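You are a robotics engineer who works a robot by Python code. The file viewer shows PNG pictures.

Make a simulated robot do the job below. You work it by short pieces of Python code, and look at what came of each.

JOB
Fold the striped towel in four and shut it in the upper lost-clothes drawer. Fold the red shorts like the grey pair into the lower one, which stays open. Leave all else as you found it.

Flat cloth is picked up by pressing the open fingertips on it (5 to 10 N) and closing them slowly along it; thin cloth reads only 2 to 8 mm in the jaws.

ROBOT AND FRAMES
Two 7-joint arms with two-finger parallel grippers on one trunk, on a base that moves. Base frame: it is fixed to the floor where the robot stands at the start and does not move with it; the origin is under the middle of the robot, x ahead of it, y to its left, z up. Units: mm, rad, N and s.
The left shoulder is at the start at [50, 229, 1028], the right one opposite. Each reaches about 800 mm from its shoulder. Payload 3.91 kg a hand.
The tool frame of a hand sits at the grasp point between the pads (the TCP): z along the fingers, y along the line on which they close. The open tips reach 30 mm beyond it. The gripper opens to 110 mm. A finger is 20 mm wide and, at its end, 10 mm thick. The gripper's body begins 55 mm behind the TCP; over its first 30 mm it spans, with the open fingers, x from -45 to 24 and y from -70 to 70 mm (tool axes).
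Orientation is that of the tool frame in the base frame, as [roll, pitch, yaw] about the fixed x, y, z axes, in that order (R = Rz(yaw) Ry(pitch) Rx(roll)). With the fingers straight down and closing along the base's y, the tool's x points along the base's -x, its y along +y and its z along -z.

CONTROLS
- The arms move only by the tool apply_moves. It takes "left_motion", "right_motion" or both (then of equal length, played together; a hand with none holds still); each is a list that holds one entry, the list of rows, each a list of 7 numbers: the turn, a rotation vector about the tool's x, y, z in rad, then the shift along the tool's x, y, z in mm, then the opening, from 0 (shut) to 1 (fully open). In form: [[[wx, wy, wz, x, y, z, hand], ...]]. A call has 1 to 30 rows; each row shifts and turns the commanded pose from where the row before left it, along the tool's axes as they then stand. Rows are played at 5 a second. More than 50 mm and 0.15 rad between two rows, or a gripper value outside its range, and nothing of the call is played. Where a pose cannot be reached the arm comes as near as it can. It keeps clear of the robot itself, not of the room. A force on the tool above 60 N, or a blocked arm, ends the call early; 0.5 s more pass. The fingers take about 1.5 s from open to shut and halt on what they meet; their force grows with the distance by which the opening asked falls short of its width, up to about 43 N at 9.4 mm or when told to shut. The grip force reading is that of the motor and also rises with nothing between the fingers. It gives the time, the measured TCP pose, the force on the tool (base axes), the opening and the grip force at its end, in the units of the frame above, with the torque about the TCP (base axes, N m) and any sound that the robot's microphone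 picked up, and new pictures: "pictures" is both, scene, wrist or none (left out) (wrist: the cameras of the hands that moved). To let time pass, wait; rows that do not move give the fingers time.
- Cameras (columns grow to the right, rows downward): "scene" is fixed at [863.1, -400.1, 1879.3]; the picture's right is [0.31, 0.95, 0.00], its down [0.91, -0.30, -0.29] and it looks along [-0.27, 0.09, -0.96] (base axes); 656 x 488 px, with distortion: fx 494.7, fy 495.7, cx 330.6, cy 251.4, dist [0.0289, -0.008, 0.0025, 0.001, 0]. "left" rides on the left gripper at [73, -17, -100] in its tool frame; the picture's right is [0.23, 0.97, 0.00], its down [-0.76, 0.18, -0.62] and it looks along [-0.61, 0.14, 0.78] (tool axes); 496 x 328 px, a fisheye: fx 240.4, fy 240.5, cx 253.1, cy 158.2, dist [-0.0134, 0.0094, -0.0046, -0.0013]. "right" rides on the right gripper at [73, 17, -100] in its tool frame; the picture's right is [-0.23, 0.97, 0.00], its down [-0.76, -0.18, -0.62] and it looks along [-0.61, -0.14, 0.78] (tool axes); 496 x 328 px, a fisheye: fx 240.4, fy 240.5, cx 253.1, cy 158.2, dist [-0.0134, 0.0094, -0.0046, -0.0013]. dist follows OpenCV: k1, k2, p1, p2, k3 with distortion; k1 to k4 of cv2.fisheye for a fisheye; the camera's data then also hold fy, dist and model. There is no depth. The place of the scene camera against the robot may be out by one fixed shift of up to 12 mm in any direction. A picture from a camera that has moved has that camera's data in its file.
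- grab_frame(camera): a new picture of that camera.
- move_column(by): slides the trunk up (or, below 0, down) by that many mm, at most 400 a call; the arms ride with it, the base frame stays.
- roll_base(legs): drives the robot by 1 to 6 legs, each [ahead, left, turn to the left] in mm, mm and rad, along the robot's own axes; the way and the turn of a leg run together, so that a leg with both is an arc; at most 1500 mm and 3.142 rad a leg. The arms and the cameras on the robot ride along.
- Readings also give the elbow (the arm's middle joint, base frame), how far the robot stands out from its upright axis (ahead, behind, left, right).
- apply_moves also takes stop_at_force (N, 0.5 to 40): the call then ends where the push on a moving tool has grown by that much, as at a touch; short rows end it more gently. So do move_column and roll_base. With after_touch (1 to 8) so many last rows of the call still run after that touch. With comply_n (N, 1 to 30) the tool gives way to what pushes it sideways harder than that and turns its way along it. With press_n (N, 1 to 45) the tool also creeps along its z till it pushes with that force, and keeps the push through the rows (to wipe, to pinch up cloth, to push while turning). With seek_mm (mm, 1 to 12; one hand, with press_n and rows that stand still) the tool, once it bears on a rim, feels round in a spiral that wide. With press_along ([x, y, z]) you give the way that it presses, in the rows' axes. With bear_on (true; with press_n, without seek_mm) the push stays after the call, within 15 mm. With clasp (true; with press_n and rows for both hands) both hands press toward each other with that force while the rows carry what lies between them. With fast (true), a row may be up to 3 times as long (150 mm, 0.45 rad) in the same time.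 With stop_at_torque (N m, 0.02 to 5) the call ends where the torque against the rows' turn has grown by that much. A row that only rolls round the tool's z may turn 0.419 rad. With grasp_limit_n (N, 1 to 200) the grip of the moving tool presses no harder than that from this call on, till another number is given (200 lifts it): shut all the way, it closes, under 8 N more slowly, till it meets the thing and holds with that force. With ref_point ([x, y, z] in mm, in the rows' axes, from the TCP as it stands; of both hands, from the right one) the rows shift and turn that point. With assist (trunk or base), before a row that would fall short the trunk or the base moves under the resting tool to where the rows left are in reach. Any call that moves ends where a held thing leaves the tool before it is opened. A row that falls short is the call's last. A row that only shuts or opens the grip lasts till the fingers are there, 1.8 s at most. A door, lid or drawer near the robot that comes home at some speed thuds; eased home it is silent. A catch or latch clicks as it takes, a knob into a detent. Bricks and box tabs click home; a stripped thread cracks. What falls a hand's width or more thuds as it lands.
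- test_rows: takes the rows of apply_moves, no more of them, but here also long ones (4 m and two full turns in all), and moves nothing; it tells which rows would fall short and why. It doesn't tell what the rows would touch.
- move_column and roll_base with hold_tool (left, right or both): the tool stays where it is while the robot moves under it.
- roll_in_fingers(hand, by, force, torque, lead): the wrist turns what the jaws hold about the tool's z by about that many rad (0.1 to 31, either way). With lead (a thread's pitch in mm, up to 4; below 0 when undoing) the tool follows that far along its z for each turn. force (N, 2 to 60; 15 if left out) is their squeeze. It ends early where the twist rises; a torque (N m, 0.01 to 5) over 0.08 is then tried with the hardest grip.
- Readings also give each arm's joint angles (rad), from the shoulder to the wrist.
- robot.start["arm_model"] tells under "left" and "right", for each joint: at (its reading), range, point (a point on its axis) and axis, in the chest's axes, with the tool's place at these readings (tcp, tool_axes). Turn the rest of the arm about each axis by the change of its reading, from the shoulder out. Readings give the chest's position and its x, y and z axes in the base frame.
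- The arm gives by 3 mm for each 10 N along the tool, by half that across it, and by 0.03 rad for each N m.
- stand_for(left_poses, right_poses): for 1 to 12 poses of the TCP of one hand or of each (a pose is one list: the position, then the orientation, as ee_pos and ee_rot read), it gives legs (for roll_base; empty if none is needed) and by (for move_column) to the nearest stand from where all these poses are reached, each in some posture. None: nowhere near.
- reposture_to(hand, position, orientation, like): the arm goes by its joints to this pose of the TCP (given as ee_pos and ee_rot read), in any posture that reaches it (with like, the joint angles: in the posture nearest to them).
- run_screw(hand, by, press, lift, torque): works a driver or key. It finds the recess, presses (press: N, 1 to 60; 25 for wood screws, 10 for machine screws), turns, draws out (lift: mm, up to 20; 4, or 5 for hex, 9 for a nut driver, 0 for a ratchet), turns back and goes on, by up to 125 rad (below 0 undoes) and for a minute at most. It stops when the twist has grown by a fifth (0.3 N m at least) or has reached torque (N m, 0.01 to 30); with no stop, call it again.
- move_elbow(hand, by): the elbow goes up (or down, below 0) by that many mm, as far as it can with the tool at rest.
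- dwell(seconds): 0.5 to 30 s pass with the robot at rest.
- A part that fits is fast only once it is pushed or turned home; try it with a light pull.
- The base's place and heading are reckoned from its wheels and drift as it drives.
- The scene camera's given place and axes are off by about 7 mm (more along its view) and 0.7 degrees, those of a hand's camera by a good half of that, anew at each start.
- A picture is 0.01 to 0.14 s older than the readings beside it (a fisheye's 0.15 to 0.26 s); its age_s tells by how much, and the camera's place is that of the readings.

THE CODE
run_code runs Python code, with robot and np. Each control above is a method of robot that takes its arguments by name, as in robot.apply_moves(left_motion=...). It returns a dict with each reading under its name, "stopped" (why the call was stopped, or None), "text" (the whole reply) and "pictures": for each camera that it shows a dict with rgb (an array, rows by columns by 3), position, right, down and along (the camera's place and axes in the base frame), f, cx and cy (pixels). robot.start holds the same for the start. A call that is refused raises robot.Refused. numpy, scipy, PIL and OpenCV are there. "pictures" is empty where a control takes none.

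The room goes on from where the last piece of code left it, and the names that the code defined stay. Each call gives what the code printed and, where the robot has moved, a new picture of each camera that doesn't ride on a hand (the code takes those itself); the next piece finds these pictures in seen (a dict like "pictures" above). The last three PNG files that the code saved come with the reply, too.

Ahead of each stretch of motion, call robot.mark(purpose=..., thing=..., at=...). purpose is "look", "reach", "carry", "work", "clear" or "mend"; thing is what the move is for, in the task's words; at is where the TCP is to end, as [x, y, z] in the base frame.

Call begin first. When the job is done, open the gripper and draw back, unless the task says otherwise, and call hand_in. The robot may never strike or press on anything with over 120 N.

Request:
begin()

```text
The code runs in /workdir/runs/start0.
clock: 0.0
left_ee_pos: [417.4, 34.6, 1180.1]
left_ee_rot: [-3.133, 0.002, -3.139]
left_contact_force: [0.0, 0.0, 0.0]
left_ft_torque: [0.0, 0.0, 0.0]
left_grip_width: 110.0
left_grip_force: 0.0
left_joint angles: [2.667, 0.068, -2.22, 1.122, -0.414, 1.744, -2.365]
left_elbow: [203.1, 234.1, 1298.1]
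right_ee_pos: [319.0, -357.8, 1217.5]
right_ee_rot: [3.138, -0.002, -3.135]
right_contact_force: [0.0, 0.0, 0.0]
right_ft_torque: [0.0, 0.0, 0.0]
right_grip_width: 110.0
right_grip_force: 0.0
right_joint angles: [0.01, 2.405, 0.52, 1.45, -0.689, 2.018, -2.826]
right_elbow: [64.9, -429.9, 1265.0]
trunk travel left (down, up): [-248.0, 255.0]
robot x, y, heading: [1.4, -3.1, 0.0]
stands out: [460.0, 300.0, 300.0, 500.0]
chest position: [-0.1, 0.0, 1027.9]
chest axes: [[1.0, 0.0, 0.0], [0.0, 1.0, 0.0], [0.0, 0.0, 1.0]]
at 0 s; pictures: scene
```

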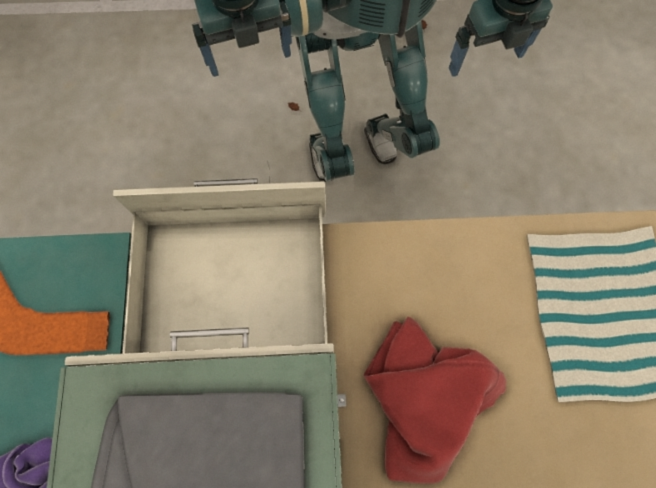

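```python
import numpy as np, cv2, json
from PIL import Image
s=robot.start
for k,v in s.items():
    if k not in ('pictures','text'): print(k, v)
for k,p in s['pictures'].items():
    print(k,{a:b for a,b in p.items() if a!='rgb'})
fr={}
for c in ['scene','left','right']:
    r=robot.grab_frame(camera=c)
    fr[c]=r['pictures'][c]
    print(c,{a:b for a,b in fr[c].items() if a!='rgb'})
    im=Image.fromarray(fr[c]['rgb'])
    im.resize((im.width*2,im.height*2),Image.LANCZOS).save(f'{c}0.png')
```

```text
stopped None
clock 0.0
left_ee_pos [417.4, 34.6, 1180.1]
left_ee_rot [-3.133, 0.002, -3.139]
left_contact_force [0.0, 0.0, 0.0]
left_ft_torque [0.0, 0.0, 0.0]
left_grip_width 110.0
left_grip_force 0.0
left_joint angles [2.667, 0.068, -2.22, 1.122, -0.414, 1.744, -2.365]
left_elbow [203.1, 234.1, 1298.1]
right_ee_pos [319.0, -357.8, 1217.5]
right_ee_rot [3.138, -0.002, -3.135]
right_contact_force [0.0, 0.0, 0.0]
right_ft_torque [0.0, 0.0, 0.0]
right_grip_width 110.0
right_grip_force 0.0
right_joint angles [0.01, 2.405, 0.52, 1.45, -0.689, 2.018, -2.826]
right_elbow [64.9, -429.9, 1265.0]
trunk travel left (down, up) [-248.0, 255.0]
robot x, y, heading [1.4, -3.1, 0.0]
stands out [460.0, 300.0, 300.0, 500.0]
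chest position [-0.1, 0.0, 1027.9]
chest axes [[1.0, 0.0, 0.0], [0.0, 1.0, 0.0], [0.0, 0.0, 1.0]]
arm_model {'left': {'at': [2.66651, 0.06754, -2.21988, 1.12155, -0.41364, 1.74376, -2.3644], 'range': [[-1.15192, 2.96706], [-0.40143, 2.56563], [-2.56563, 2.56563], [0.03491, 2.51327], [-2.86234, 2.86234], [-2.00713, 2.00713], [-3.00197, 3.00197]], 'point': [[50.0, 164.6, 0.0], [50.0, 229.0, 0.0], [92.4, 235.3, 82.5], [202.7, 234.0, 270.5], [273.7, 176.2, 305.7], [417.4, 36.1, 342.2], [417.5, 35.6, 287.2]], 'axis': [[0.0, -1.0, 0.0], [-0.8892, 0.0, 0.4574], [-0.4564, -0.0675, -0.8872], [0.6898, 0.603, -0.4007], [-0.7045, 0.6867, -0.1793], [0.6988, 0.7153, -0.0058], [-0.0012, 0.0093, 1.0]], 'slides': [False, False, False, False, False, False, False], 'tcp': [417.6, 34.4, 152.2], 'tool_axes': [[-1.0, -0.0036, -0.0012], [-0.0035, 1.0, -0.0093], [0.0012, -0.0093, -1.0]]}, 'right': {'at': [0.01117, 2.40559, 0.52063, 1.4495, -0.68941, 2.01743, -2.82604], 'range': [[-1.15192, 2.96706], [-0.40143, 2.56563], [-2.56563, 2.56563], [0.03491, 2.51327], [-2.86234, 2.86234], [-2.00713, 2.00713], [-3.00197, 3.00197]], 'point': [[50.0, -164.6, 0.0], [50.0, -229.0, 0.0], [49.2, -291.4, 68.9], [64.7, -429.7, 236.6], [144.7, -416.6, 291.9], [319.4, -358.5, 379.7], [319.2, -358.3, 324.7]], 'axis': [[0.0, -1.0, 0.0], [-0.9999, 0.0, -0.0112], [-0.0083, -0.6713, 0.7412], [-0.5039, 0.643, 0.5768], [0.8564, 0.2848, 0.4307], [-0.3171, 0.9484, 0.0035], [-0.0024, 0.003, -1.0]], 'slides': [False, False, False, False, False, False, False], 'tcp': [318.9, -358.0, 189.7], 'tool_axes': [[-1.0, -0.0072, 0.0023], [-0.0072, 1.0, 0.003], [-0.0024, 0.003, -1.0]]}}
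scene {'position': array([ 863.1, -400.1, 1879.3]), 'right': array([0.3089, 0.9511, 0.    ]), 'down': array([ 0.911 , -0.2959, -0.2874]), 'along': array([-0.2733,  0.0888, -0.9578]), 'f': 494.7, 'cx': 330.6, 'cy': 251.4, 'fy': 495.7, 'dist': array([ 0.0289, -0.008 ,  0.0025,  0.001 ,  0.    ]), 'model': 'radial', 'age_s': 0.05}
right {'position': array([ 246.1, -342.2, 1317.8]), 'right': array([0.2209, 0.9753, 0.0033]), 'down': array([ 0.7638, -0.1751,  0.6212]), 'along': array([ 0.6065, -0.1348, -0.7836]), 'f': 240.4, 'cx': 253.1, 'cy': 158.2, 'fy': 240.5, 'dist': array([-0.0134,  0.0094, -0.0046, -0.0013]), 'model': 'fisheye', 'age_s': 0.212}
left {'position': array([ 343.8,   18.4, 1281.4]), 'right': array([-0.2298,  0.9732, -0.0088]), 'down': array([0.76  , 0.1851, 0.6229]), 'along': array([ 0.6079,  0.1365, -0.7822]), 'f': 240.4, 'cx': 253.1, 'cy': 158.2, 'fy': 240.5, 'dist': array([-0.0134,  0.0094, -0.0046, -0.0013]), 'model': 'fisheye', 'age_s': 0.198}
scene {'position': array([ 863.1, -400.1, 1879.3]), 'right': array([0.3089, 0.9511, 0.    ]), 'down': array([ 0.911 , -0.2959, -0.2874]), 'along': array([-0.2733,  0.0888, -0.9578]), 'f': 494.7, 'cx': 330.6, 'cy': 251.4, 'fy': 495.7, 'dist': array([ 0.0289, -0.008 ,  0.0025,  0.001 ,  0.    ]), 'model': 'radial', 'age_s': 0.05}
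left {'position': array([ 343.8,   18.4, 1281.4]), 'right': array([-0.2298,  0.9732, -0.0088]), 'down': array([0.76  , 0.1851, 0.6229]), 'along': array([ 0.6079,  0.1365, -0.7822]), 'f': 240.4, 'cx': 253.1, 'cy': 158.2, 'fy': 240.5, 'dist': array([-0.0134,  0.0094, -0.0046, -0.0013]), 'model': 'fisheye', 'age_s': 0.198}
right {'position': array([ 246.1, -342.2, 1317.8]), 'right': array([0.2209, 0.9753, 0.0033]), 'down': array([ 0.7638, -0.1751,  0.6212]), 'along': array([ 0.6065, -0.1348, -0.7836]), 'f': 240.4, 'cx': 253.1, 'cy': 158.2, 'fy': 240.5, 'dist': array([-0.0134,  0.0094, -0.0046, -0.0013]), 'model': 'fisheye', 'age_s': 0.212}
at 0 s; pictures: scene0.png, left0.png, right0.png
```

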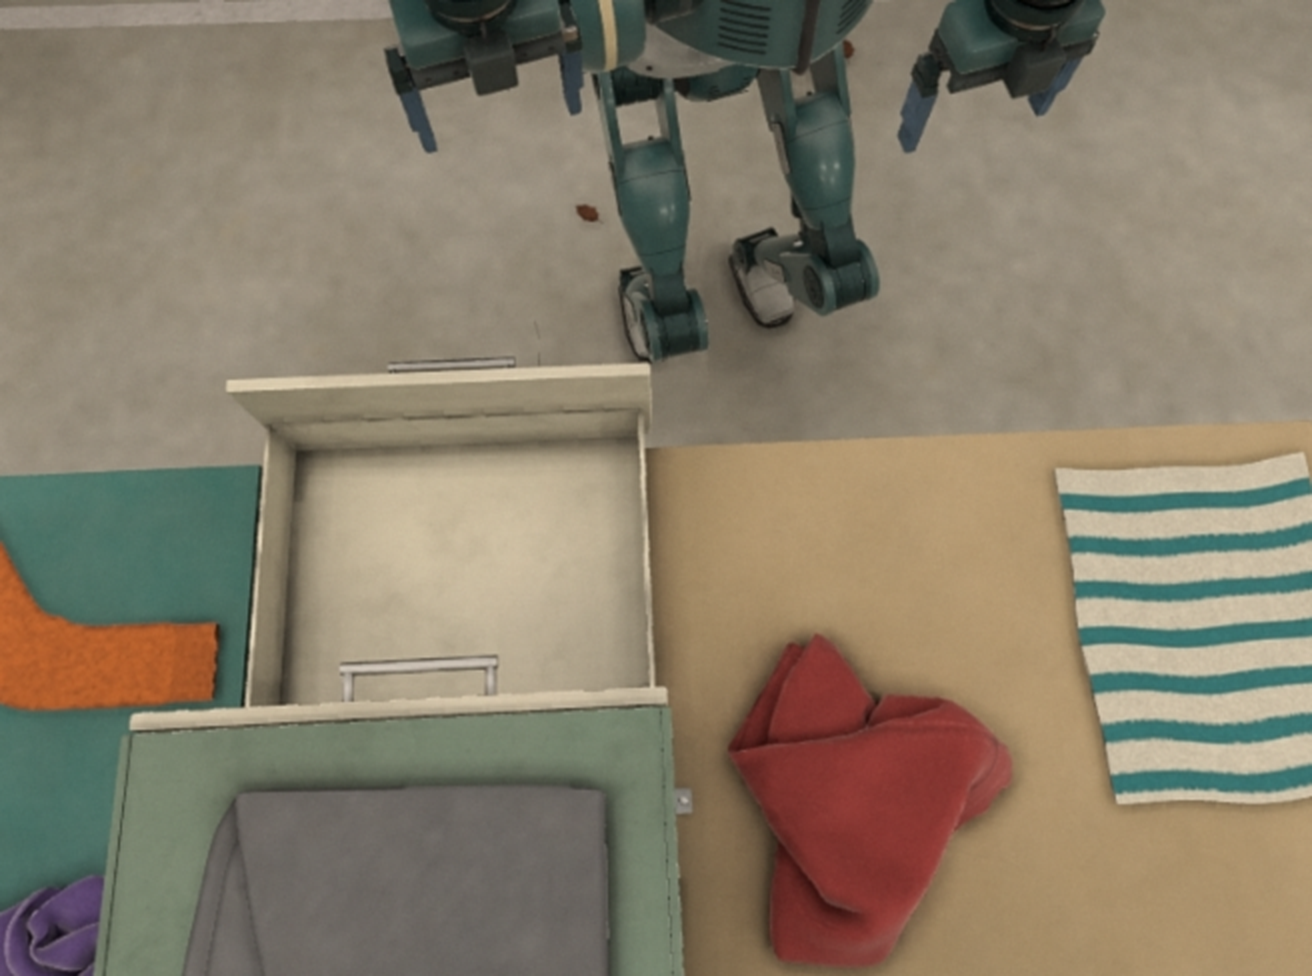

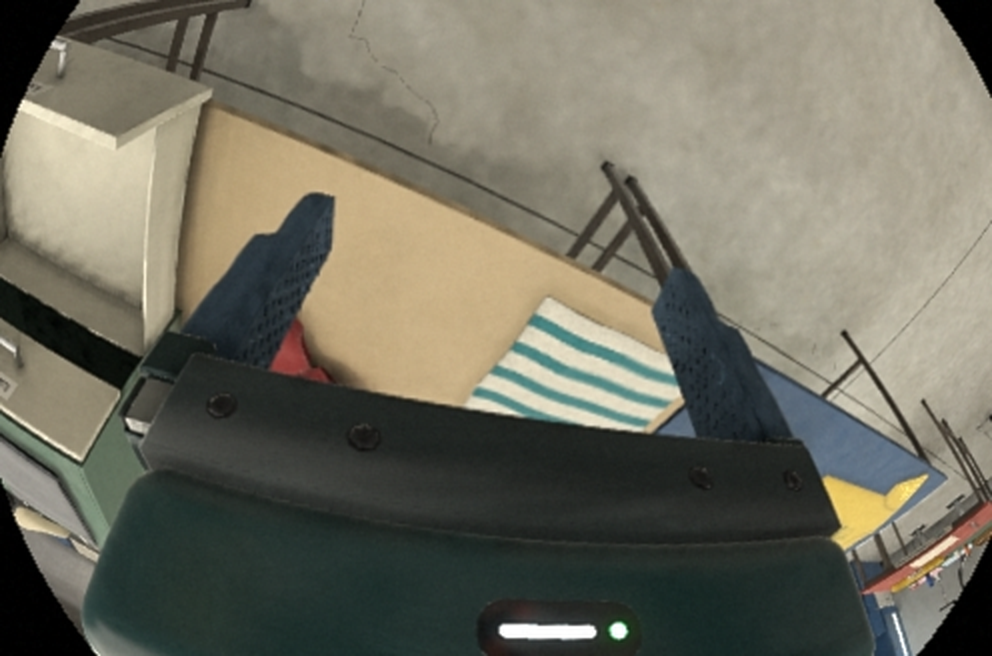

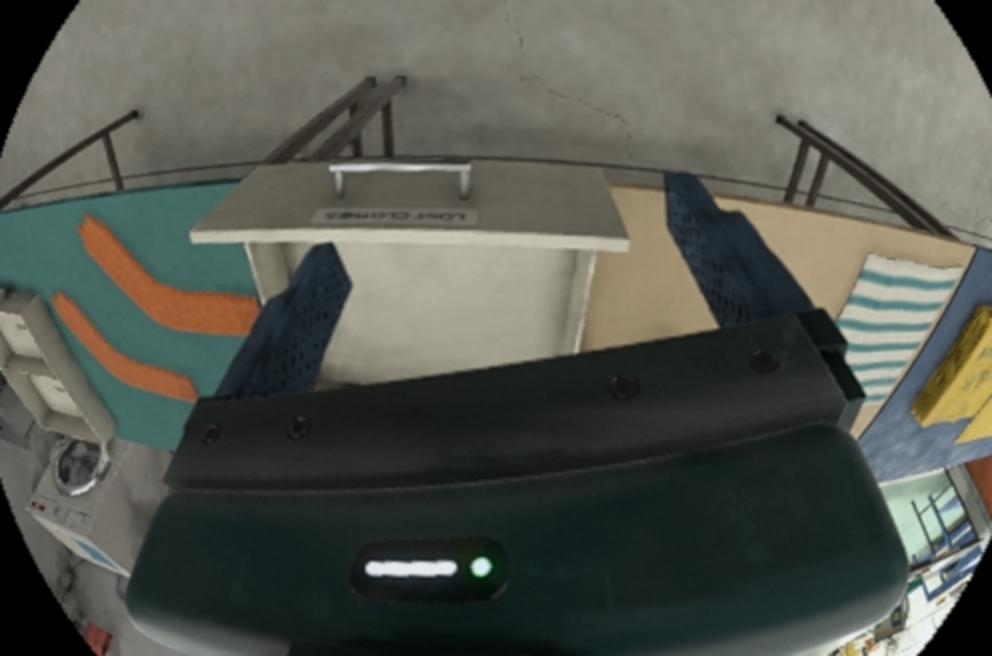

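```python
from scipy.spatial.transform import Rotation as Rot
np.set_printoptions(precision=2,suppress=True,linewidth=170)
def camR(p): 
    R=np.array([p['right'],p['down'],p['along']],float)
    u,s_,vt=np.linalg.svd(R); return u@vt
def K(p): return np.array([[p['f'],0,p['cx']],[0,p['fy'],p['cy']],[0,0,1.]])
def ray(p,uv):
    uv=np.array(uv,float).reshape(-1,1,2)
    if p['model']=='fisheye':
        xd=(uv[:,0,0]-p['cx'])/p['f']; yd=(uv[:,0,1]-p['cy'])/p['fy']
        td=np.hypot(xd,yd); k=p['dist']; t=td.copy()
        for _ in range(30):
            f=t*(1+k[0]*t**2+k[1]*t**4+k[2]*t**6+k[3]*t**8)-td
            df=1+3*k[0]*t**2+5*k[1]*t**4+7*k[2]*t**6+9*k[3]*t**8
            t=t-f/df
        d=np.stack([np.sin(t)*xd/np.maximum(td,1e-9),np.sin(t)*yd/np.maximum(td,1e-9),np.cos(t)],1)
    else:
        n=cv2.undistortPoints(uv,K(p),np.array(p['dist'],float))[:,0]
        d=np.c_[n,np.ones(len(n))]; d/=np.linalg.norm(d,axis=1)[:,None]
    return d@camR(p)
def proj(p,X):
    X=np.array(X,float).reshape(-1,3)
    c=(X-p['position'])@camR(p).T
    if p['model']=='fisheye':
        r=np.hypot(c[:,0],c[:,1]); t=np.arctan2(r,c[:,2]); k=p['dist']
        td=t*(1+k[0]*t**2+k[1]*t**4+k[2]*t**6+k[3]*t**8)
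        td=np.where(t>1.5,10,td)
        return np.stack([p['cx']+p['f']*td*c[:,0]/np.maximum(r,1e-9),p['cy']+p['fy']*td*c[:,1]/np.maximum(r,1e-9)],1)
    x=c[:,0]/c[:,2]; y=c[:,1]/c[:,2]; r2=x*x+y*y; k=p['dist']
    rad=1+k[0]*r2+k[1]*r2*r2+k[4]*r2**3
    xd=x*rad+2*k[2]*x*y+k[3]*(r2+2*x*x); yd=y*rad+k[2]*(r2+2*y*y)+2*k[3]*x*y
    return np.stack([p['cx']+p['f']*xd,p['cy']+p['fy']*yd],1)
def onz(p,uv,z):
    d=ray(p,uv); t=(z-p['position'][2])/d[:,2]
    return (p['position']+d*t[:,None]).squeeze()
def tri(*obs):
    A=np.zeros((3,3)); b=np.zeros(3); L=[]
    for p,uv in obs:
        d=ray(p,uv)[0]; M=np.eye(3)-np.outer(d,d); A+=M; b+=M@p['position']; L.append((M,p['position']))
    X=np.linalg.solve(A,b)
    return X,[round(float(np.linalg.norm(M@(X-o))),1) for M,o in L]
def crop(p,box,s,name,grid=10):
    im=Image.fromarray(p['rgb']).crop(box); im=im.resize((im.width*s,im.height*s),Image.BICUBIC)
    a=np.array(im)
    if grid:
        for u in range((box[0]//grid+1)*grid,box[2],grid):
            x=int((u-box[0]+.5)*s); cv2.line(a,(x,0),(x,8),(255,255,0),1)
            if u%(2*grid)==0: cv2.putText(a,str(u),(x-12,20),0,.4,(255,255,0),1)
        for v in range((box[1]//grid+1)*grid,box[3],grid):
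            y=int((v-box[1]+.5)*s); cv2.line(a,(0,y),(8,y),(255,255,0),1)
            if v%(2*grid)==0: cv2.putText(a,str(v),(10,y+4),0,.4,(255,255,0),1)
    Image.fromarray(a).save(name)
S,L,Rr=fr['scene'],fr['left'],fr['right']
h=lambda u,v:((u+.5)/2-.5,(v+.5)/2-.5)
print('towel near-right corner',tri((S,h(1056,468)),(L,h(548,296)),(Rr,h(869,254))))
print('towel near-left corner',tri((S,h(1303,453)),(Rr,h(963,268))))
print('drawer front top left(+y) outer',tri((S,h(649,365)),(L,h(115,140)),(Rr,h(629,240))))
print('drawer front top right outer',tri((S,h(227,381)),(Rr,h(191,233))))
print('handle ends',tri((S,h(389,366)),(Rr,h(330,167))),tri((S,h(515,360)),(Rr,h(472,168))))
print('sock',tri((S,h(218,623)),(Rr,h(259,297))))
crop(S,(340,290,540,488),5,'a.png'); crop(S,(30,300,360,488),4,'b.png'); crop(L,(0,0,200,300),4,'c.png')
```

```text
towel near-right corner (array([656.63, 139.96, 807.17]), [1.5, 10.0, 8.8])
towel near-left corner (array([722.64, 417.01, 800.49]), [1.4, 1.4])
drawer front top left(+y) outer (array([ 466.53, -282.9 ,  972.68]), [2.9, 10.9, 9.0])
drawer front top right outer (array([ 350.05, -684.32,  962.66]), [5.9, 5.9])
handle ends (array([ 351.88, -537.07,  907.74]), [3.1, 3.1]) (array([ 387.91, -407.39,  912.45]), [2.7, 2.7])
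sock (array([ 535.66, -799.3 ,  785.75]), [10.1, 10.1])
at 0 s; pictures: a.png, b.png, c.png
```

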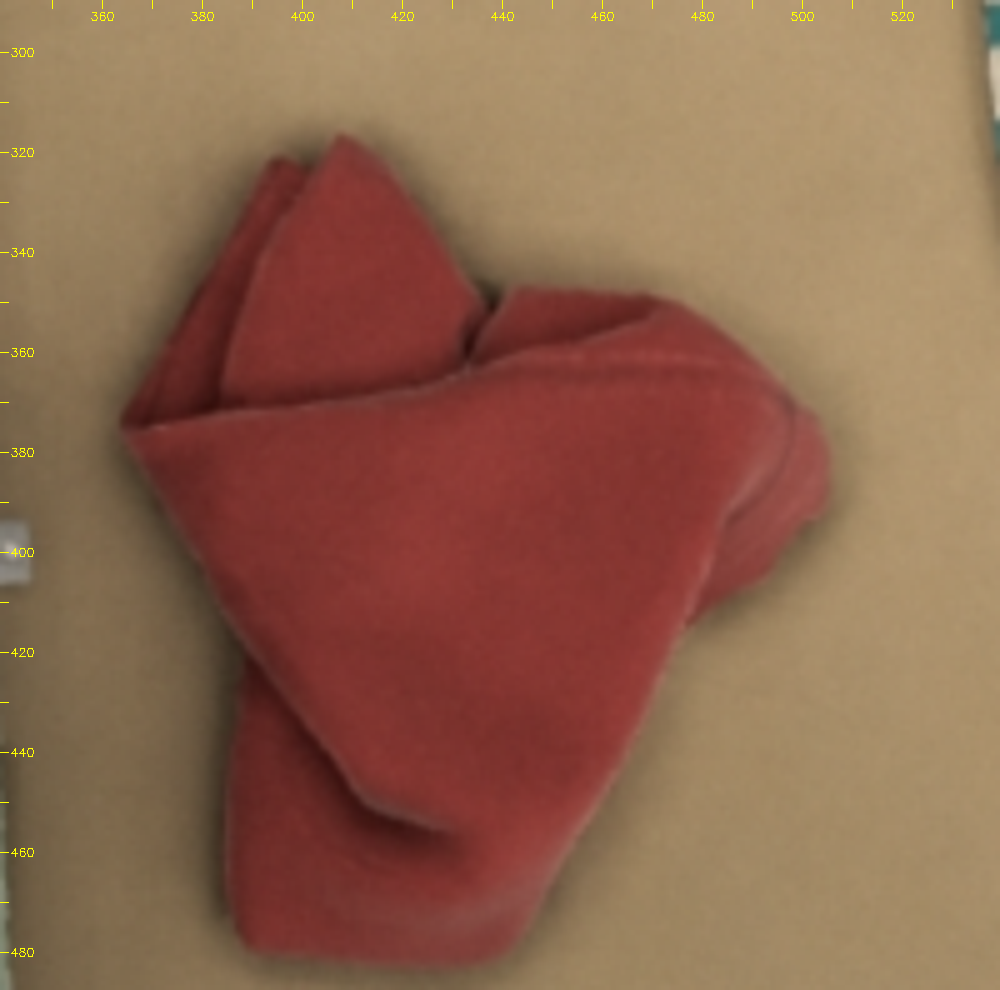

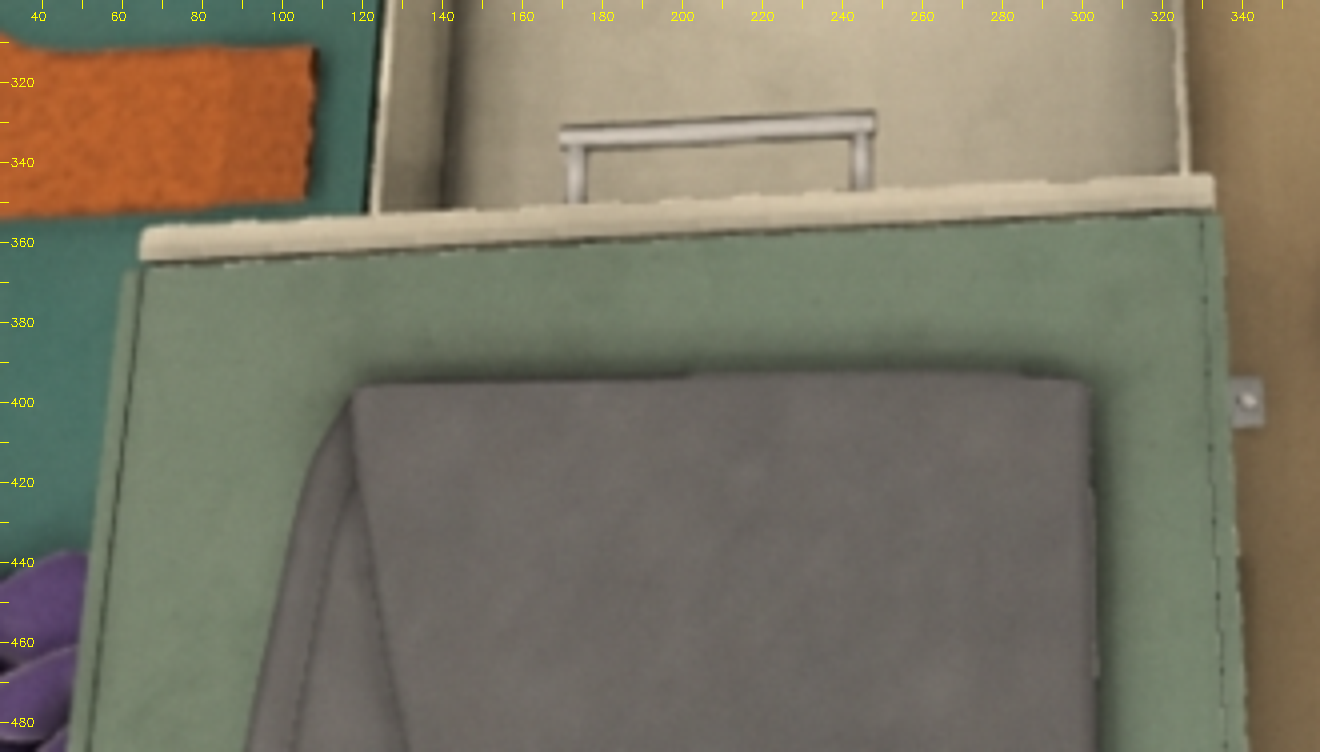

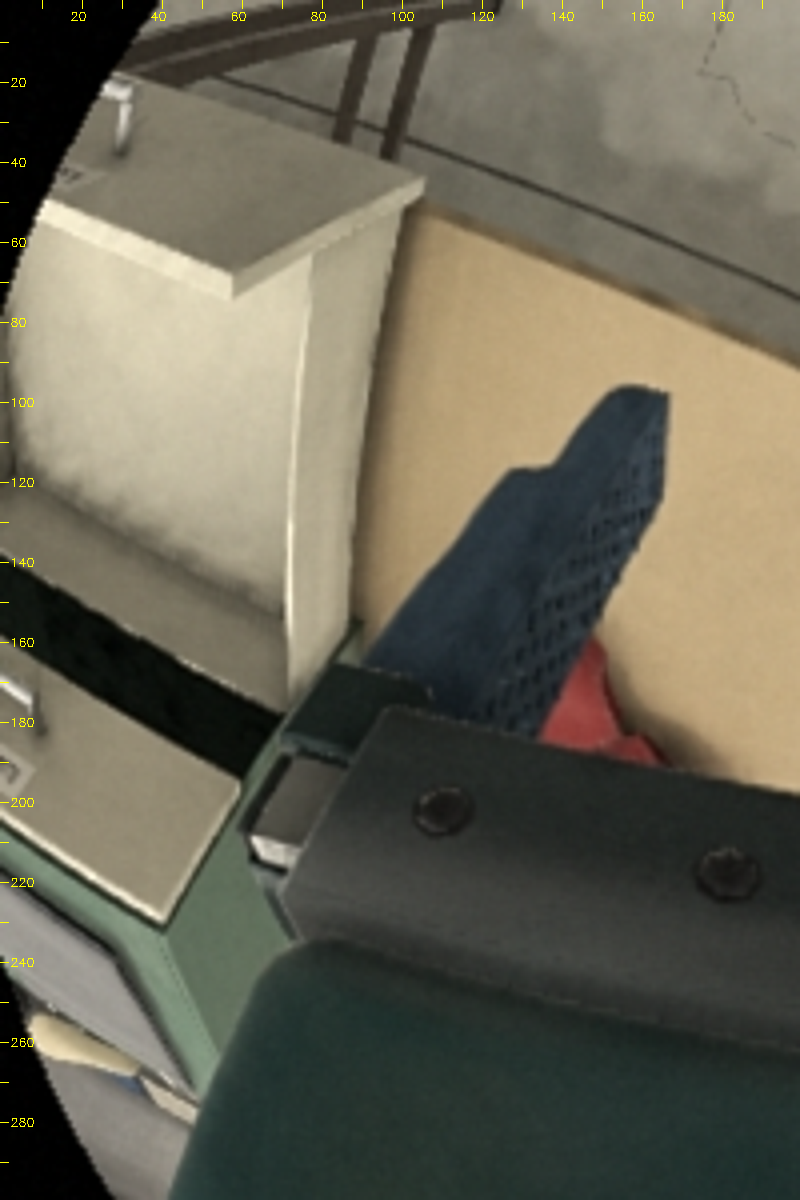

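```python
e=onz(S,[h(655,448),h(1300,423),h(5,474),h(258,466)],800); print(e)
d=e[1]-e[2]; print('edge angle',np.arctan2(-d[0],d[1]))
print('upper front top left',tri((S,(333,343.5)),(L,(40,229.5))))
print('upper front bottom left',ray(L,(59,196)))
print('upper handle left post',tri((S,(245.5,333)),(L,(8,175))))
X=onz(S,[(333,343.5),(64.5,357)],1135); print(X, np.linalg.norm(X[0]-X[1]), np.arctan2(-(X[0]-X[1])[0],(X[0]-X[1])[1]))
X=onz(S,[h(649,365),h(227,381)],968); print(X, np.linalg.norm(X[0]-X[1]), np.arctan2(-(X[0]-X[1])[0],(X[0]-X[1])[1]))
TH=-0.265
def T2B(u,v,z=0): 
    c,s_=np.cos(TH),np.sin(TH); return np.array([c*u-s_*v,s_*u+c*v,z],float)
def B2T(X):
    X=np.array(X,float); c,s_=np.cos(TH),np.sin(TH)
    return np.stack([c*X[...,0]+s_*X[...,1],-s_*X[...,0]+c*X[...,1],X[...,2]],-1)
def ortho(p,z,ur,vr,name=None,s=1.0,grid=50,marks=()):
    # picture as the robot sees it: up = +u, left = +v
    us=np.arange(ur[1],ur[0],-1/s); vs=np.arange(vr[1],vr[0],-1/s)
    V,U=np.meshgrid(vs,us); c,s_=np.cos(TH),np.sin(TH)
    X=np.stack([c*U-s_*V,s_*U+c*V,np.full_like(U,z)],-1).reshape(-1,3)
    uv=proj(p,X).reshape(U.shape+(2,)).astype(np.float32)
    a=cv2.remap(np.ascontiguousarray(p['rgb']),uv[...,0],uv[...,1],cv2.INTER_CUBIC)
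    if grid:
        ov=a.copy()
        for u in range(int(np.ceil(ur[0]/grid))*grid,ur[1],grid):
            y=int(round((ur[1]-u)*s)); cv2.line(ov,(0,y),(a.shape[1],y),(255,255,255),1)
        for v in range(int(np.ceil(vr[0]/grid))*grid,vr[1],grid):
            x=int(round((vr[1]-v)*s)); cv2.line(ov,(x,0),(x,a.shape[0]),(255,255,255),1)
        a=cv2.addWeighted(a,.85,ov,.15,0)
        for u in range(int(np.ceil(ur[0]/grid))*grid,ur[1],grid):
            y=int(round((ur[1]-u)*s)); cv2.putText(a,str(u),(2,y+4),0,.4,(255,255,0),1)
        for v in range(int(np.ceil(vr[0]/grid))*grid,vr[1],grid):
            x=int(round((vr[1]-v)*s)); cv2.putText(a,str(v),(x-12,12),0,.4,(255,255,0),1)
    for m in marks:
        cv2.drawMarker(a,(int(round((vr[1]-m[1])*s)),int(round((ur[1]-m[0])*s))),(0,0,255),cv2.MARKER_CROSS,12,1)
    if name: Image.fromarray(a).save(name)
    return a
ortho(S,800,(350,1250),(-750,750),'a.png',s=.9)
ortho(L,800,(350,1250),(-400,1100),'b.png',s=.9)
ortho(Rr,800,(350,1250),(-400,1100),'c.png',s=.9);
```

```text
[[  489.22  -286.81   800.  ]
 [  689.52   430.36   800.  ]
 [  289.74 -1000.46   800.  ]
 [  369.01  -727.03   800.  ]]
edge angle -0.27246127311211926
upper front top left (array([ 787.55, -366.12, 1101.71]), [5.7, 5.7])
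upper front bottom left [[ 0.68 -0.59 -0.44]]
upper handle left post (array([ 718.72, -500.01, 1038.43]), [4.6, 4.6])
[[ 787.29 -371.75 1135.  ]
 [ 682.92 -751.67 1135.  ]] 394.00098417712394 -0.26809183728964686
[[ 461.49 -283.07  968.  ]
 [ 348.42 -687.66  968.  ]] 420.09129594366476 -0.27250492490892764
at 0 s; pictures: a.png, b.png, c.png
```

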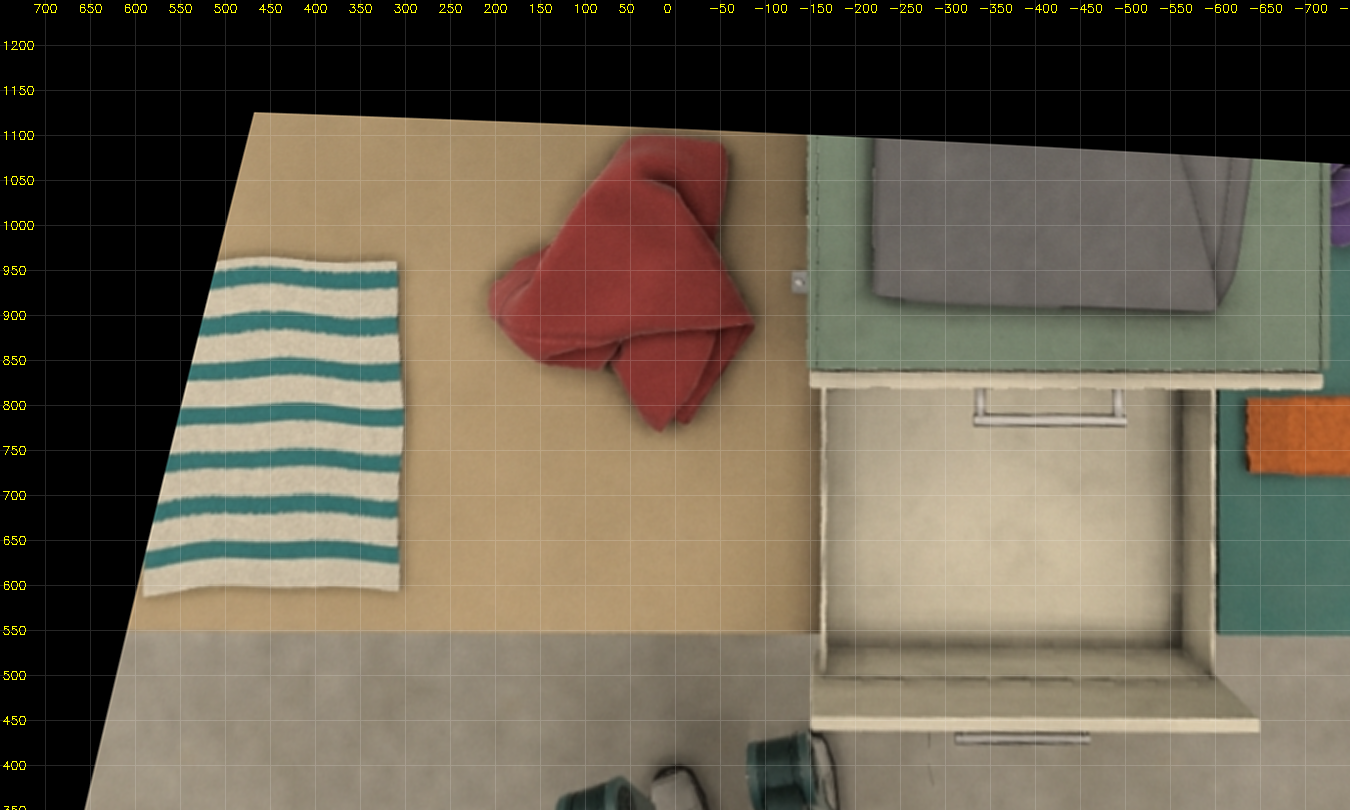

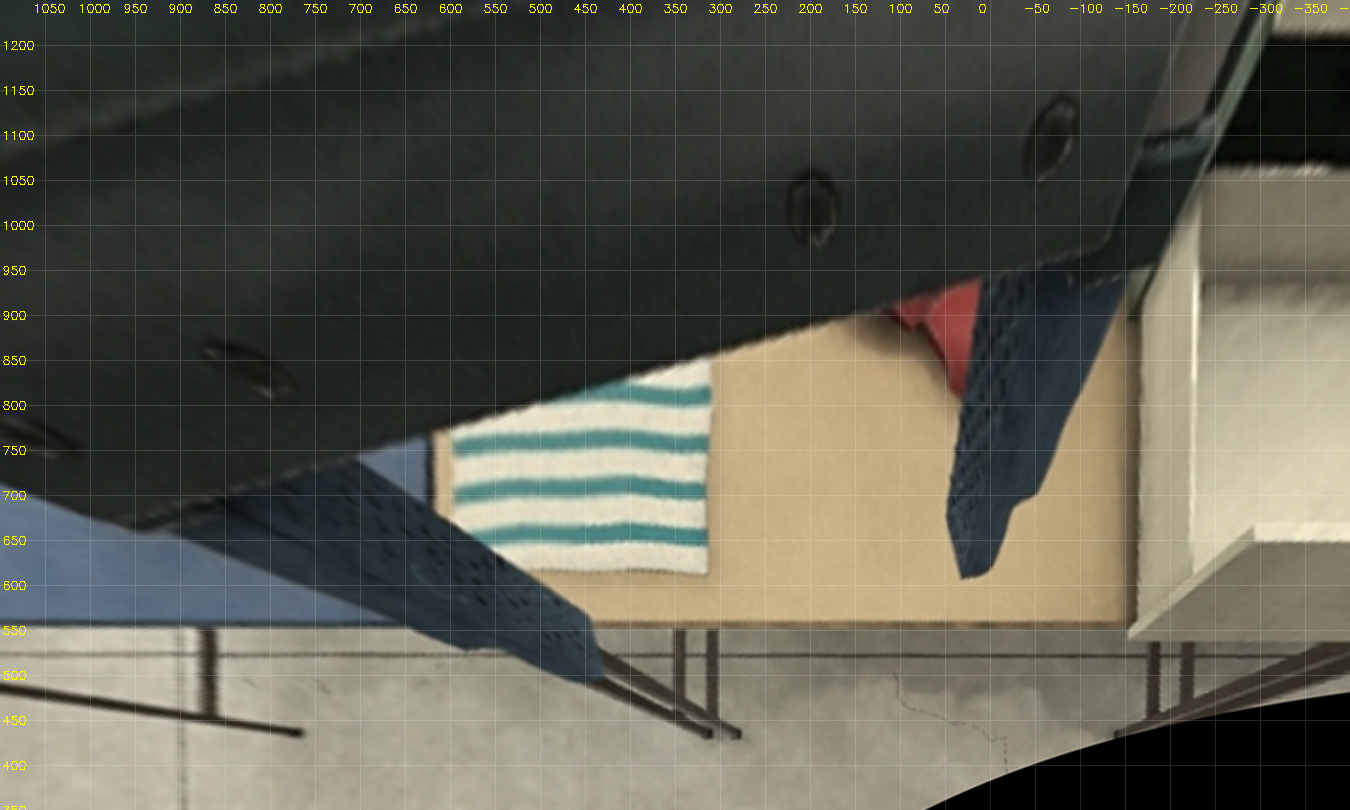

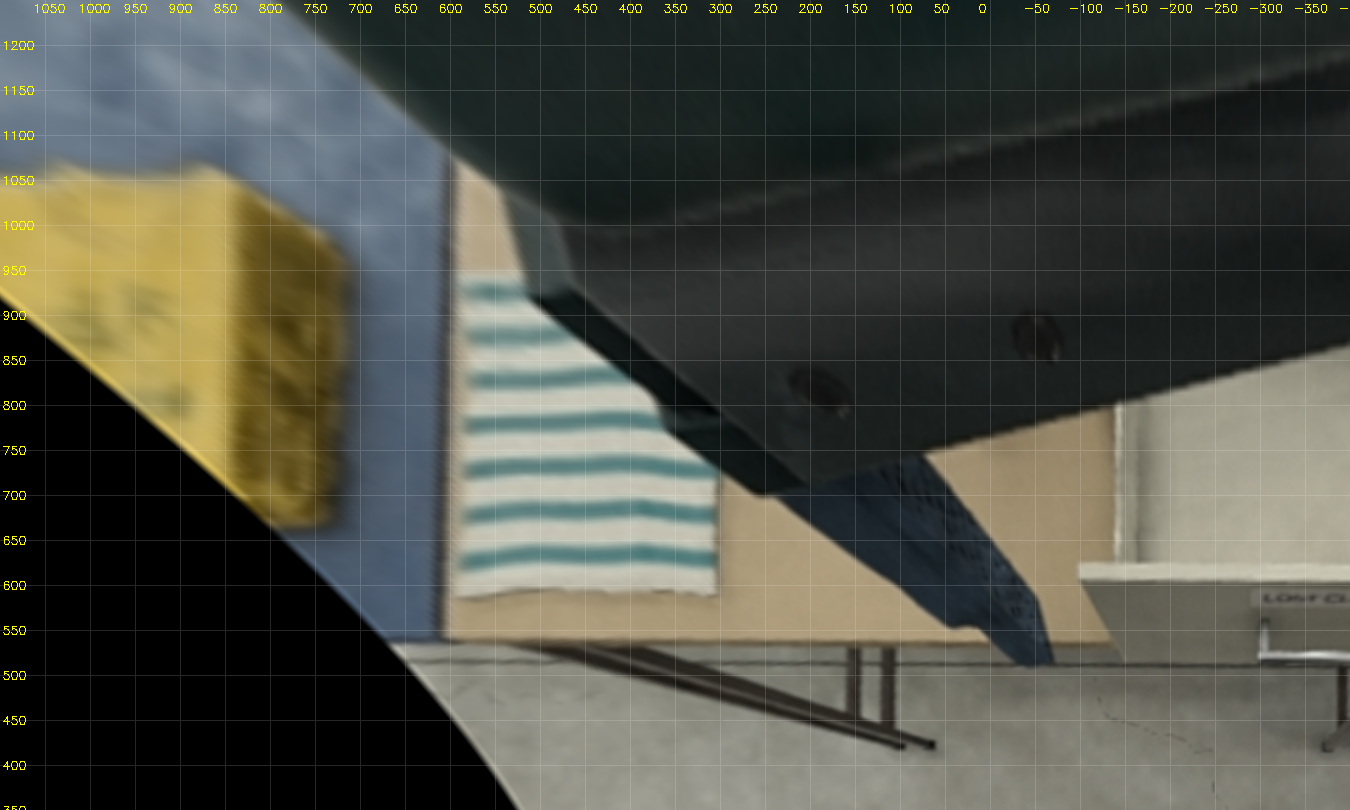

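```python
for nm,uv in [('Rknee',h(672,330)),('Lknee',h(840,280)),('Rknee front',h(680,356)),('Lknee front',h(845,308))]:
    for z in (350,450,550): print(nm,z,onz(S,uv,z))
print('feet',onz(S,h(770,325),10),onz(S,h(645,358),10))
print('table leg feet L',B2T(onz(L,[h(606,163),h(630,178)],0)),'R',B2T(onz(Rr,[h(780,119),h(803,124),h(372,80),h(402,80)],0)))
print(B2T(tri((L,h(606,163)),(Rr,h(780,119)))[0]))
ortho(S,1105,(750,1100),(-650,-100),'a.png',s=2)
crop(S,(260,0,480,200),5,'b.png')
crop(Rr,(80,20,330,200),5,'c.png')
print([m for m in dir(robot) if not m.startswith('_')])
```

```text
Rknee 350 [ 139.5  -146.66  350.  ]
Rknee 450 [ 186.81 -163.24  450.  ]
Rknee 550 [ 234.13 -179.81  550.  ]
Lknee 350 [139.12 158.85 350.  ]
Lknee 450 [186.46 122.3  450.  ]
Lknee 550 [233.8   85.75 550.  ]
Rknee front 350 [ 189.58 -148.86  350.  ]
Rknee front 450 [ 233.62 -165.28  450.  ]
Rknee front 550 [ 277.66 -181.71  550.  ]
Lknee front 350 [191.88 147.87 350.  ]
Lknee front 450 [235.77 112.03 450.  ]
Lknee front 550 [279.66  76.2  550.  ]
feet [ 30.95 107.4   10.  ] [  21.78 -163.09   10.  ]
table leg feet L [[605.85 565.23   0.  ]
 [607.44 651.84   0.  ]] R [[ 569.42  582.09    0.  ]
 [ 567.66  673.32    0.  ]
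 [ 559.28 -620.57    0.  ]
 [ 562.91 -535.83    0.  ]]
[570.22 531.04  86.41]
['Refused', 'start']
at 0 s; pictures: a.png, b.png, c.png
```

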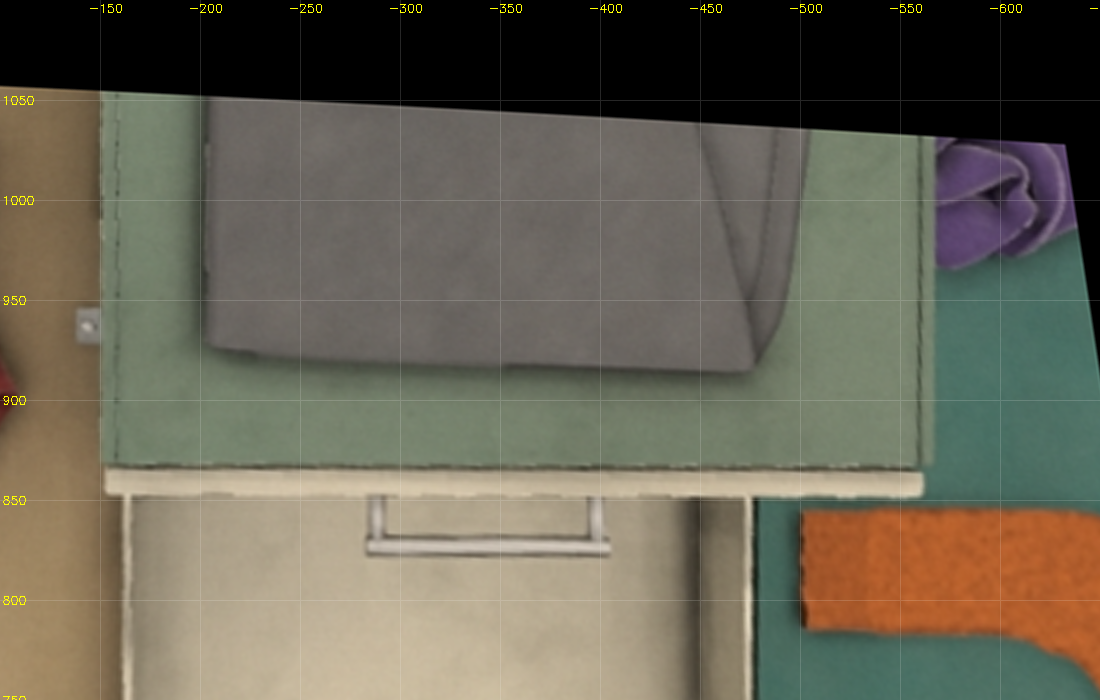

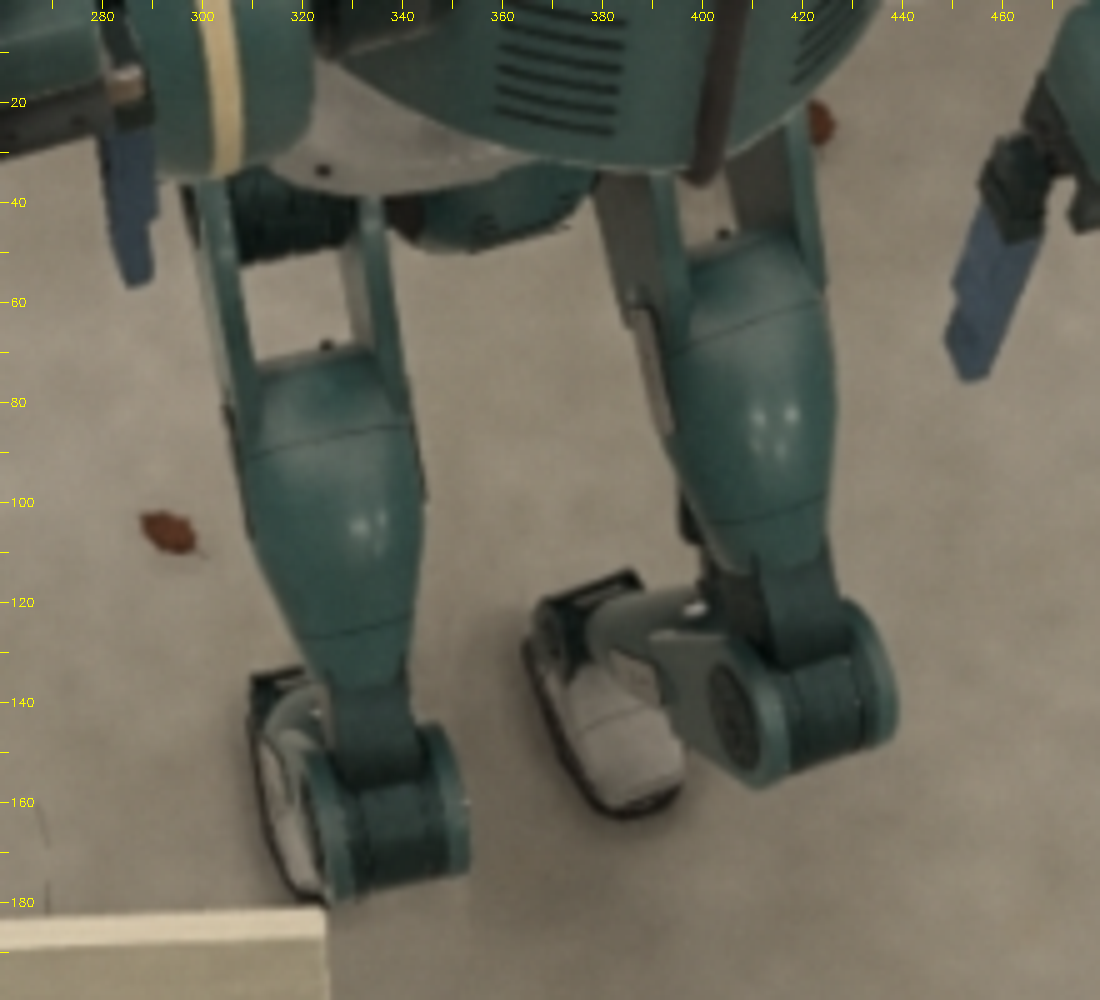

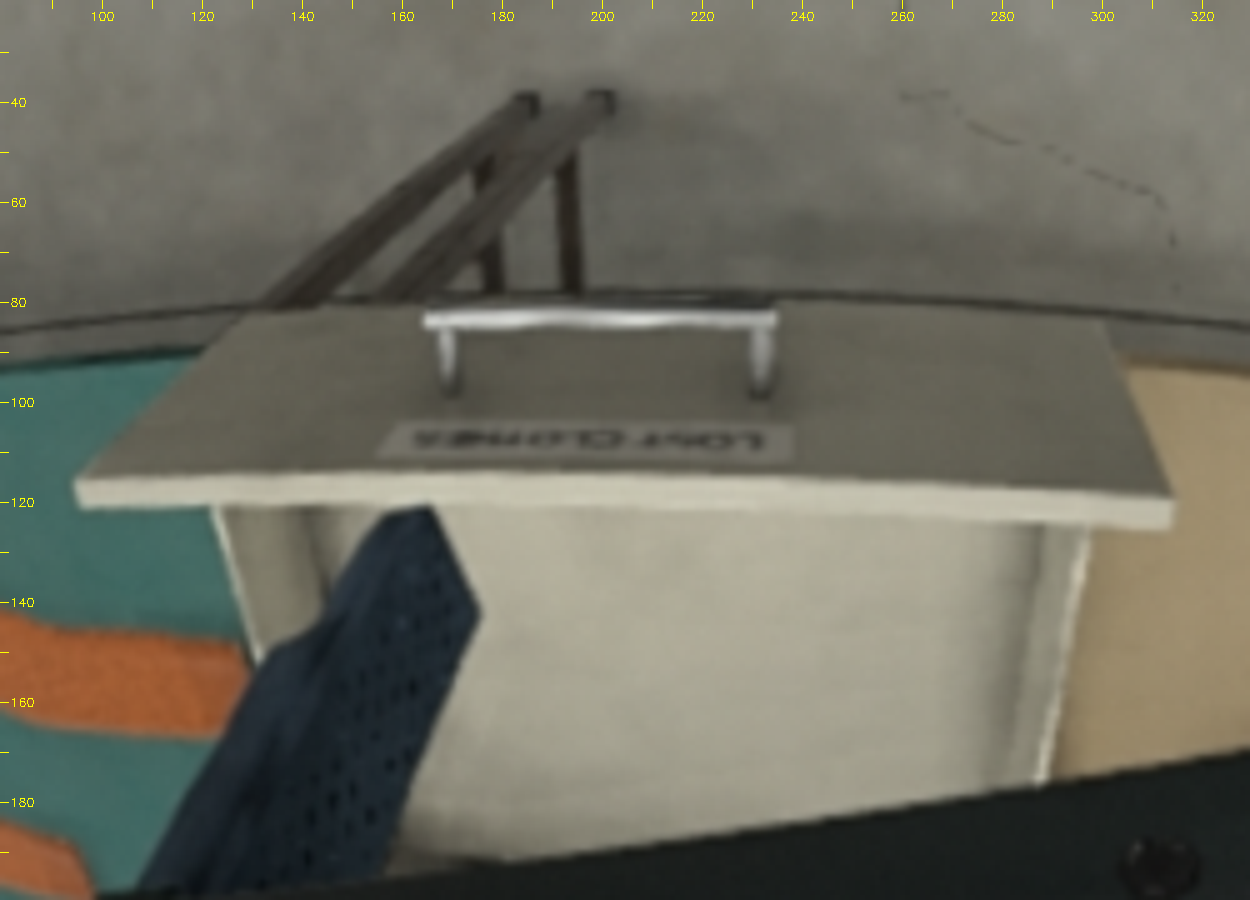

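```python
from scipy.optimize import least_squares
AM=robot.start['arm_model']
def fk(side,q,full=False):
    m=AM[side]; R=np.eye(3); t=np.zeros(3); pts=[]
    for i in range(7):
        a=np.array(m['axis'][i]); a=a/np.linalg.norm(a); p=np.array(m['point'][i])
        pts.append(R@p+t)
        Ri=Rot.from_rotvec(a*(q[i]-m['at'][i])).as_matrix()
        t=t+R@(p-Ri@p); R=R@Ri
    P=R@np.array(m['tcp'])+t; Rt=R@np.array(m['tool_axes']).T
    return (P,Rt,pts) if full else (P,Rt)
def ik(side,P,R,q0,w=0.0):
    rg=np.array(AM[side]['range']); q0=np.clip(q0,rg[:,0]+1e-3,rg[:,1]-1e-3)
    def f(q):
        p,r=fk(side,q); return np.r_[(p-P)/100,Rot.from_matrix(r@R.T).as_rotvec()*2,w*(q-q0)]
    s_=least_squares(f,q0,bounds=(rg[:,0],rg[:,1]),max_nfev=60)
    return s_.x,np.linalg.norm(s_.fun[:6])
def Rz(a): return Rot.from_rotvec([0,0,a]).as_matrix()
def Ry(a): return Rot.from_rotvec([0,a,0]).as_matrix()
def Rx(a): return Rot.from_rotvec([a,0,0]).as_matrix()
D0=np.diag([-1.,1,-1])
def ORI(yaw=0,fwd=0,left=0):
    # table frame: yaw about vertical, then fingertips tilted toward +u (fwd) and toward +v (left), degrees
    return Rx(np.radians(left))@Ry(-np.radians(fwd))@Rz(np.radians(yaw))@D0
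def sols(side,P,R,n=25,seed=0):
    rng=np.random.default_rng(seed); rg=np.array(AM[side]['range']); out=[]
    for i in range(n):
        q,e=ik(side,np.array(P,float),R,rng.uniform(rg[:,0],rg[:,1]))
        if e<0.01: out.append(q)
    return out
for side,sg in (('left',1),('right',-1)):
    print(side,'q0',np.round(fk(side,np.zeros(7))[0]),np.round(fk(side,np.zeros(7))[1],1).tolist())
    for yaw in (0,90,-90):
        ss=sols(side,[560,sg*125,-200],ORI(yaw),n=12)
        print(' yaw',yaw)
        for q in ss[:6]: print('   ',q,'elbow',np.round(fk(side,q,True)[2][3]))
```

```text
left q0 [  50.  229. -800.] [[-1.0, -0.0, -0.0], [-0.0, 1.0, 0.0], [0.0, 0.0, -1.0]]
 yaw 0
    [ 1.48  0.4  -1.45  1.23 -1.68  1.62 -2.32] elbow [342. 332. -24.]
    [ 1.75  0.37 -1.91  1.23 -1.32  1.37 -2.33] elbow [342. 325.  45.]
    [ 1.2   0.3  -0.94  1.23  1.04 -1.9   0.73] elbow [335. 305. -97.]
    [ 1.22  0.31 -0.98  1.23  1.08 -1.88  0.75] elbow [336. 308. -92.]
    [ 1.5   0.4  -1.49  1.23  1.49 -1.6   0.83] elbow [342. 332. -18.]
 yaw 90
    [ 1.98  0.23 -2.38  1.23 -0.89  1.12 -0.9 ] elbow [335. 285. 110.]
    [ 1.1   0.21 -0.73  1.24 -2.31  2.01 -0.92] elbow [ 330.  281. -124.]
    [ 1.48  0.4  -1.45  1.23 -1.68  1.62 -0.75] elbow [342. 332. -24.]
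    [ 1.39  0.38 -1.29  1.23 -1.8   1.71 -0.76] elbow [341. 327. -47.]
 yaw -90
    [ 2.05  0.15 -2.53  1.24 -0.72  1.05  2.17] elbow [331. 265. 127.]
    [ 1.2   0.3  -0.94  1.24 -2.1   1.9   2.31] elbow [335. 305. -97.]
    [ 1.52  0.4  -1.52  1.24  1.52 -1.58 -0.74] elbow [343. 333. -13.]
right q0 [  50. -229. -800.] [[-1.0, -0.0, 0.0], [-0.0, 1.0, -0.0], [-0.0, -0.0, -1.0]]
 yaw 0
    [ 1.48  0.4  -1.45  1.23 -1.68  1.62 -2.32] elbow [ 342. -332.  -24.]
    [ 1.75  0.37 -1.91  1.23 -1.32  1.37 -2.33] elbow [ 342. -325.   45.]
    [ 1.2   0.3  -0.95  1.24  1.04 -1.9   0.74] elbow [ 335. -305.  -97.]
    [ 1.22  0.31 -0.98  1.24  1.08 -1.88  0.75] elbow [ 336. -308.  -92.]
    [ 1.5   0.4  -1.48  1.24  1.49 -1.61  0.83] elbow [ 342. -332.  -19.]
 yaw 90
    [ 2.05  0.15 -2.53  1.24 -0.72  1.05  2.17] elbow [ 331. -265.  126.]
    [ 1.2   0.3  -0.94  1.24 -2.1   1.9   2.31] elbow [ 335. -305.  -97.]
    [ 1.53  0.41 -1.54  1.24  1.53 -1.58 -0.74] elbow [ 343. -333.  -11.]
 yaw -90
    [ 1.98  0.23 -2.38  1.23 -0.89  1.12 -0.9 ] elbow [ 335. -285.  109.]
    [ 1.1   0.21 -0.73  1.23 -2.31  2.01 -0.92] elbow [ 330. -281. -124.]
    [ 1.48  0.4  -1.45  1.23 -1.68  1.62 -0.75] elbow [ 342. -332.  -24.]
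    [ 1.39  0.38 -1.29  1.23 -1.8   1.71 -0.76] elbow [ 341. -327.  -48.]
at 0 s; pictures: none, as the robot has not moved
```

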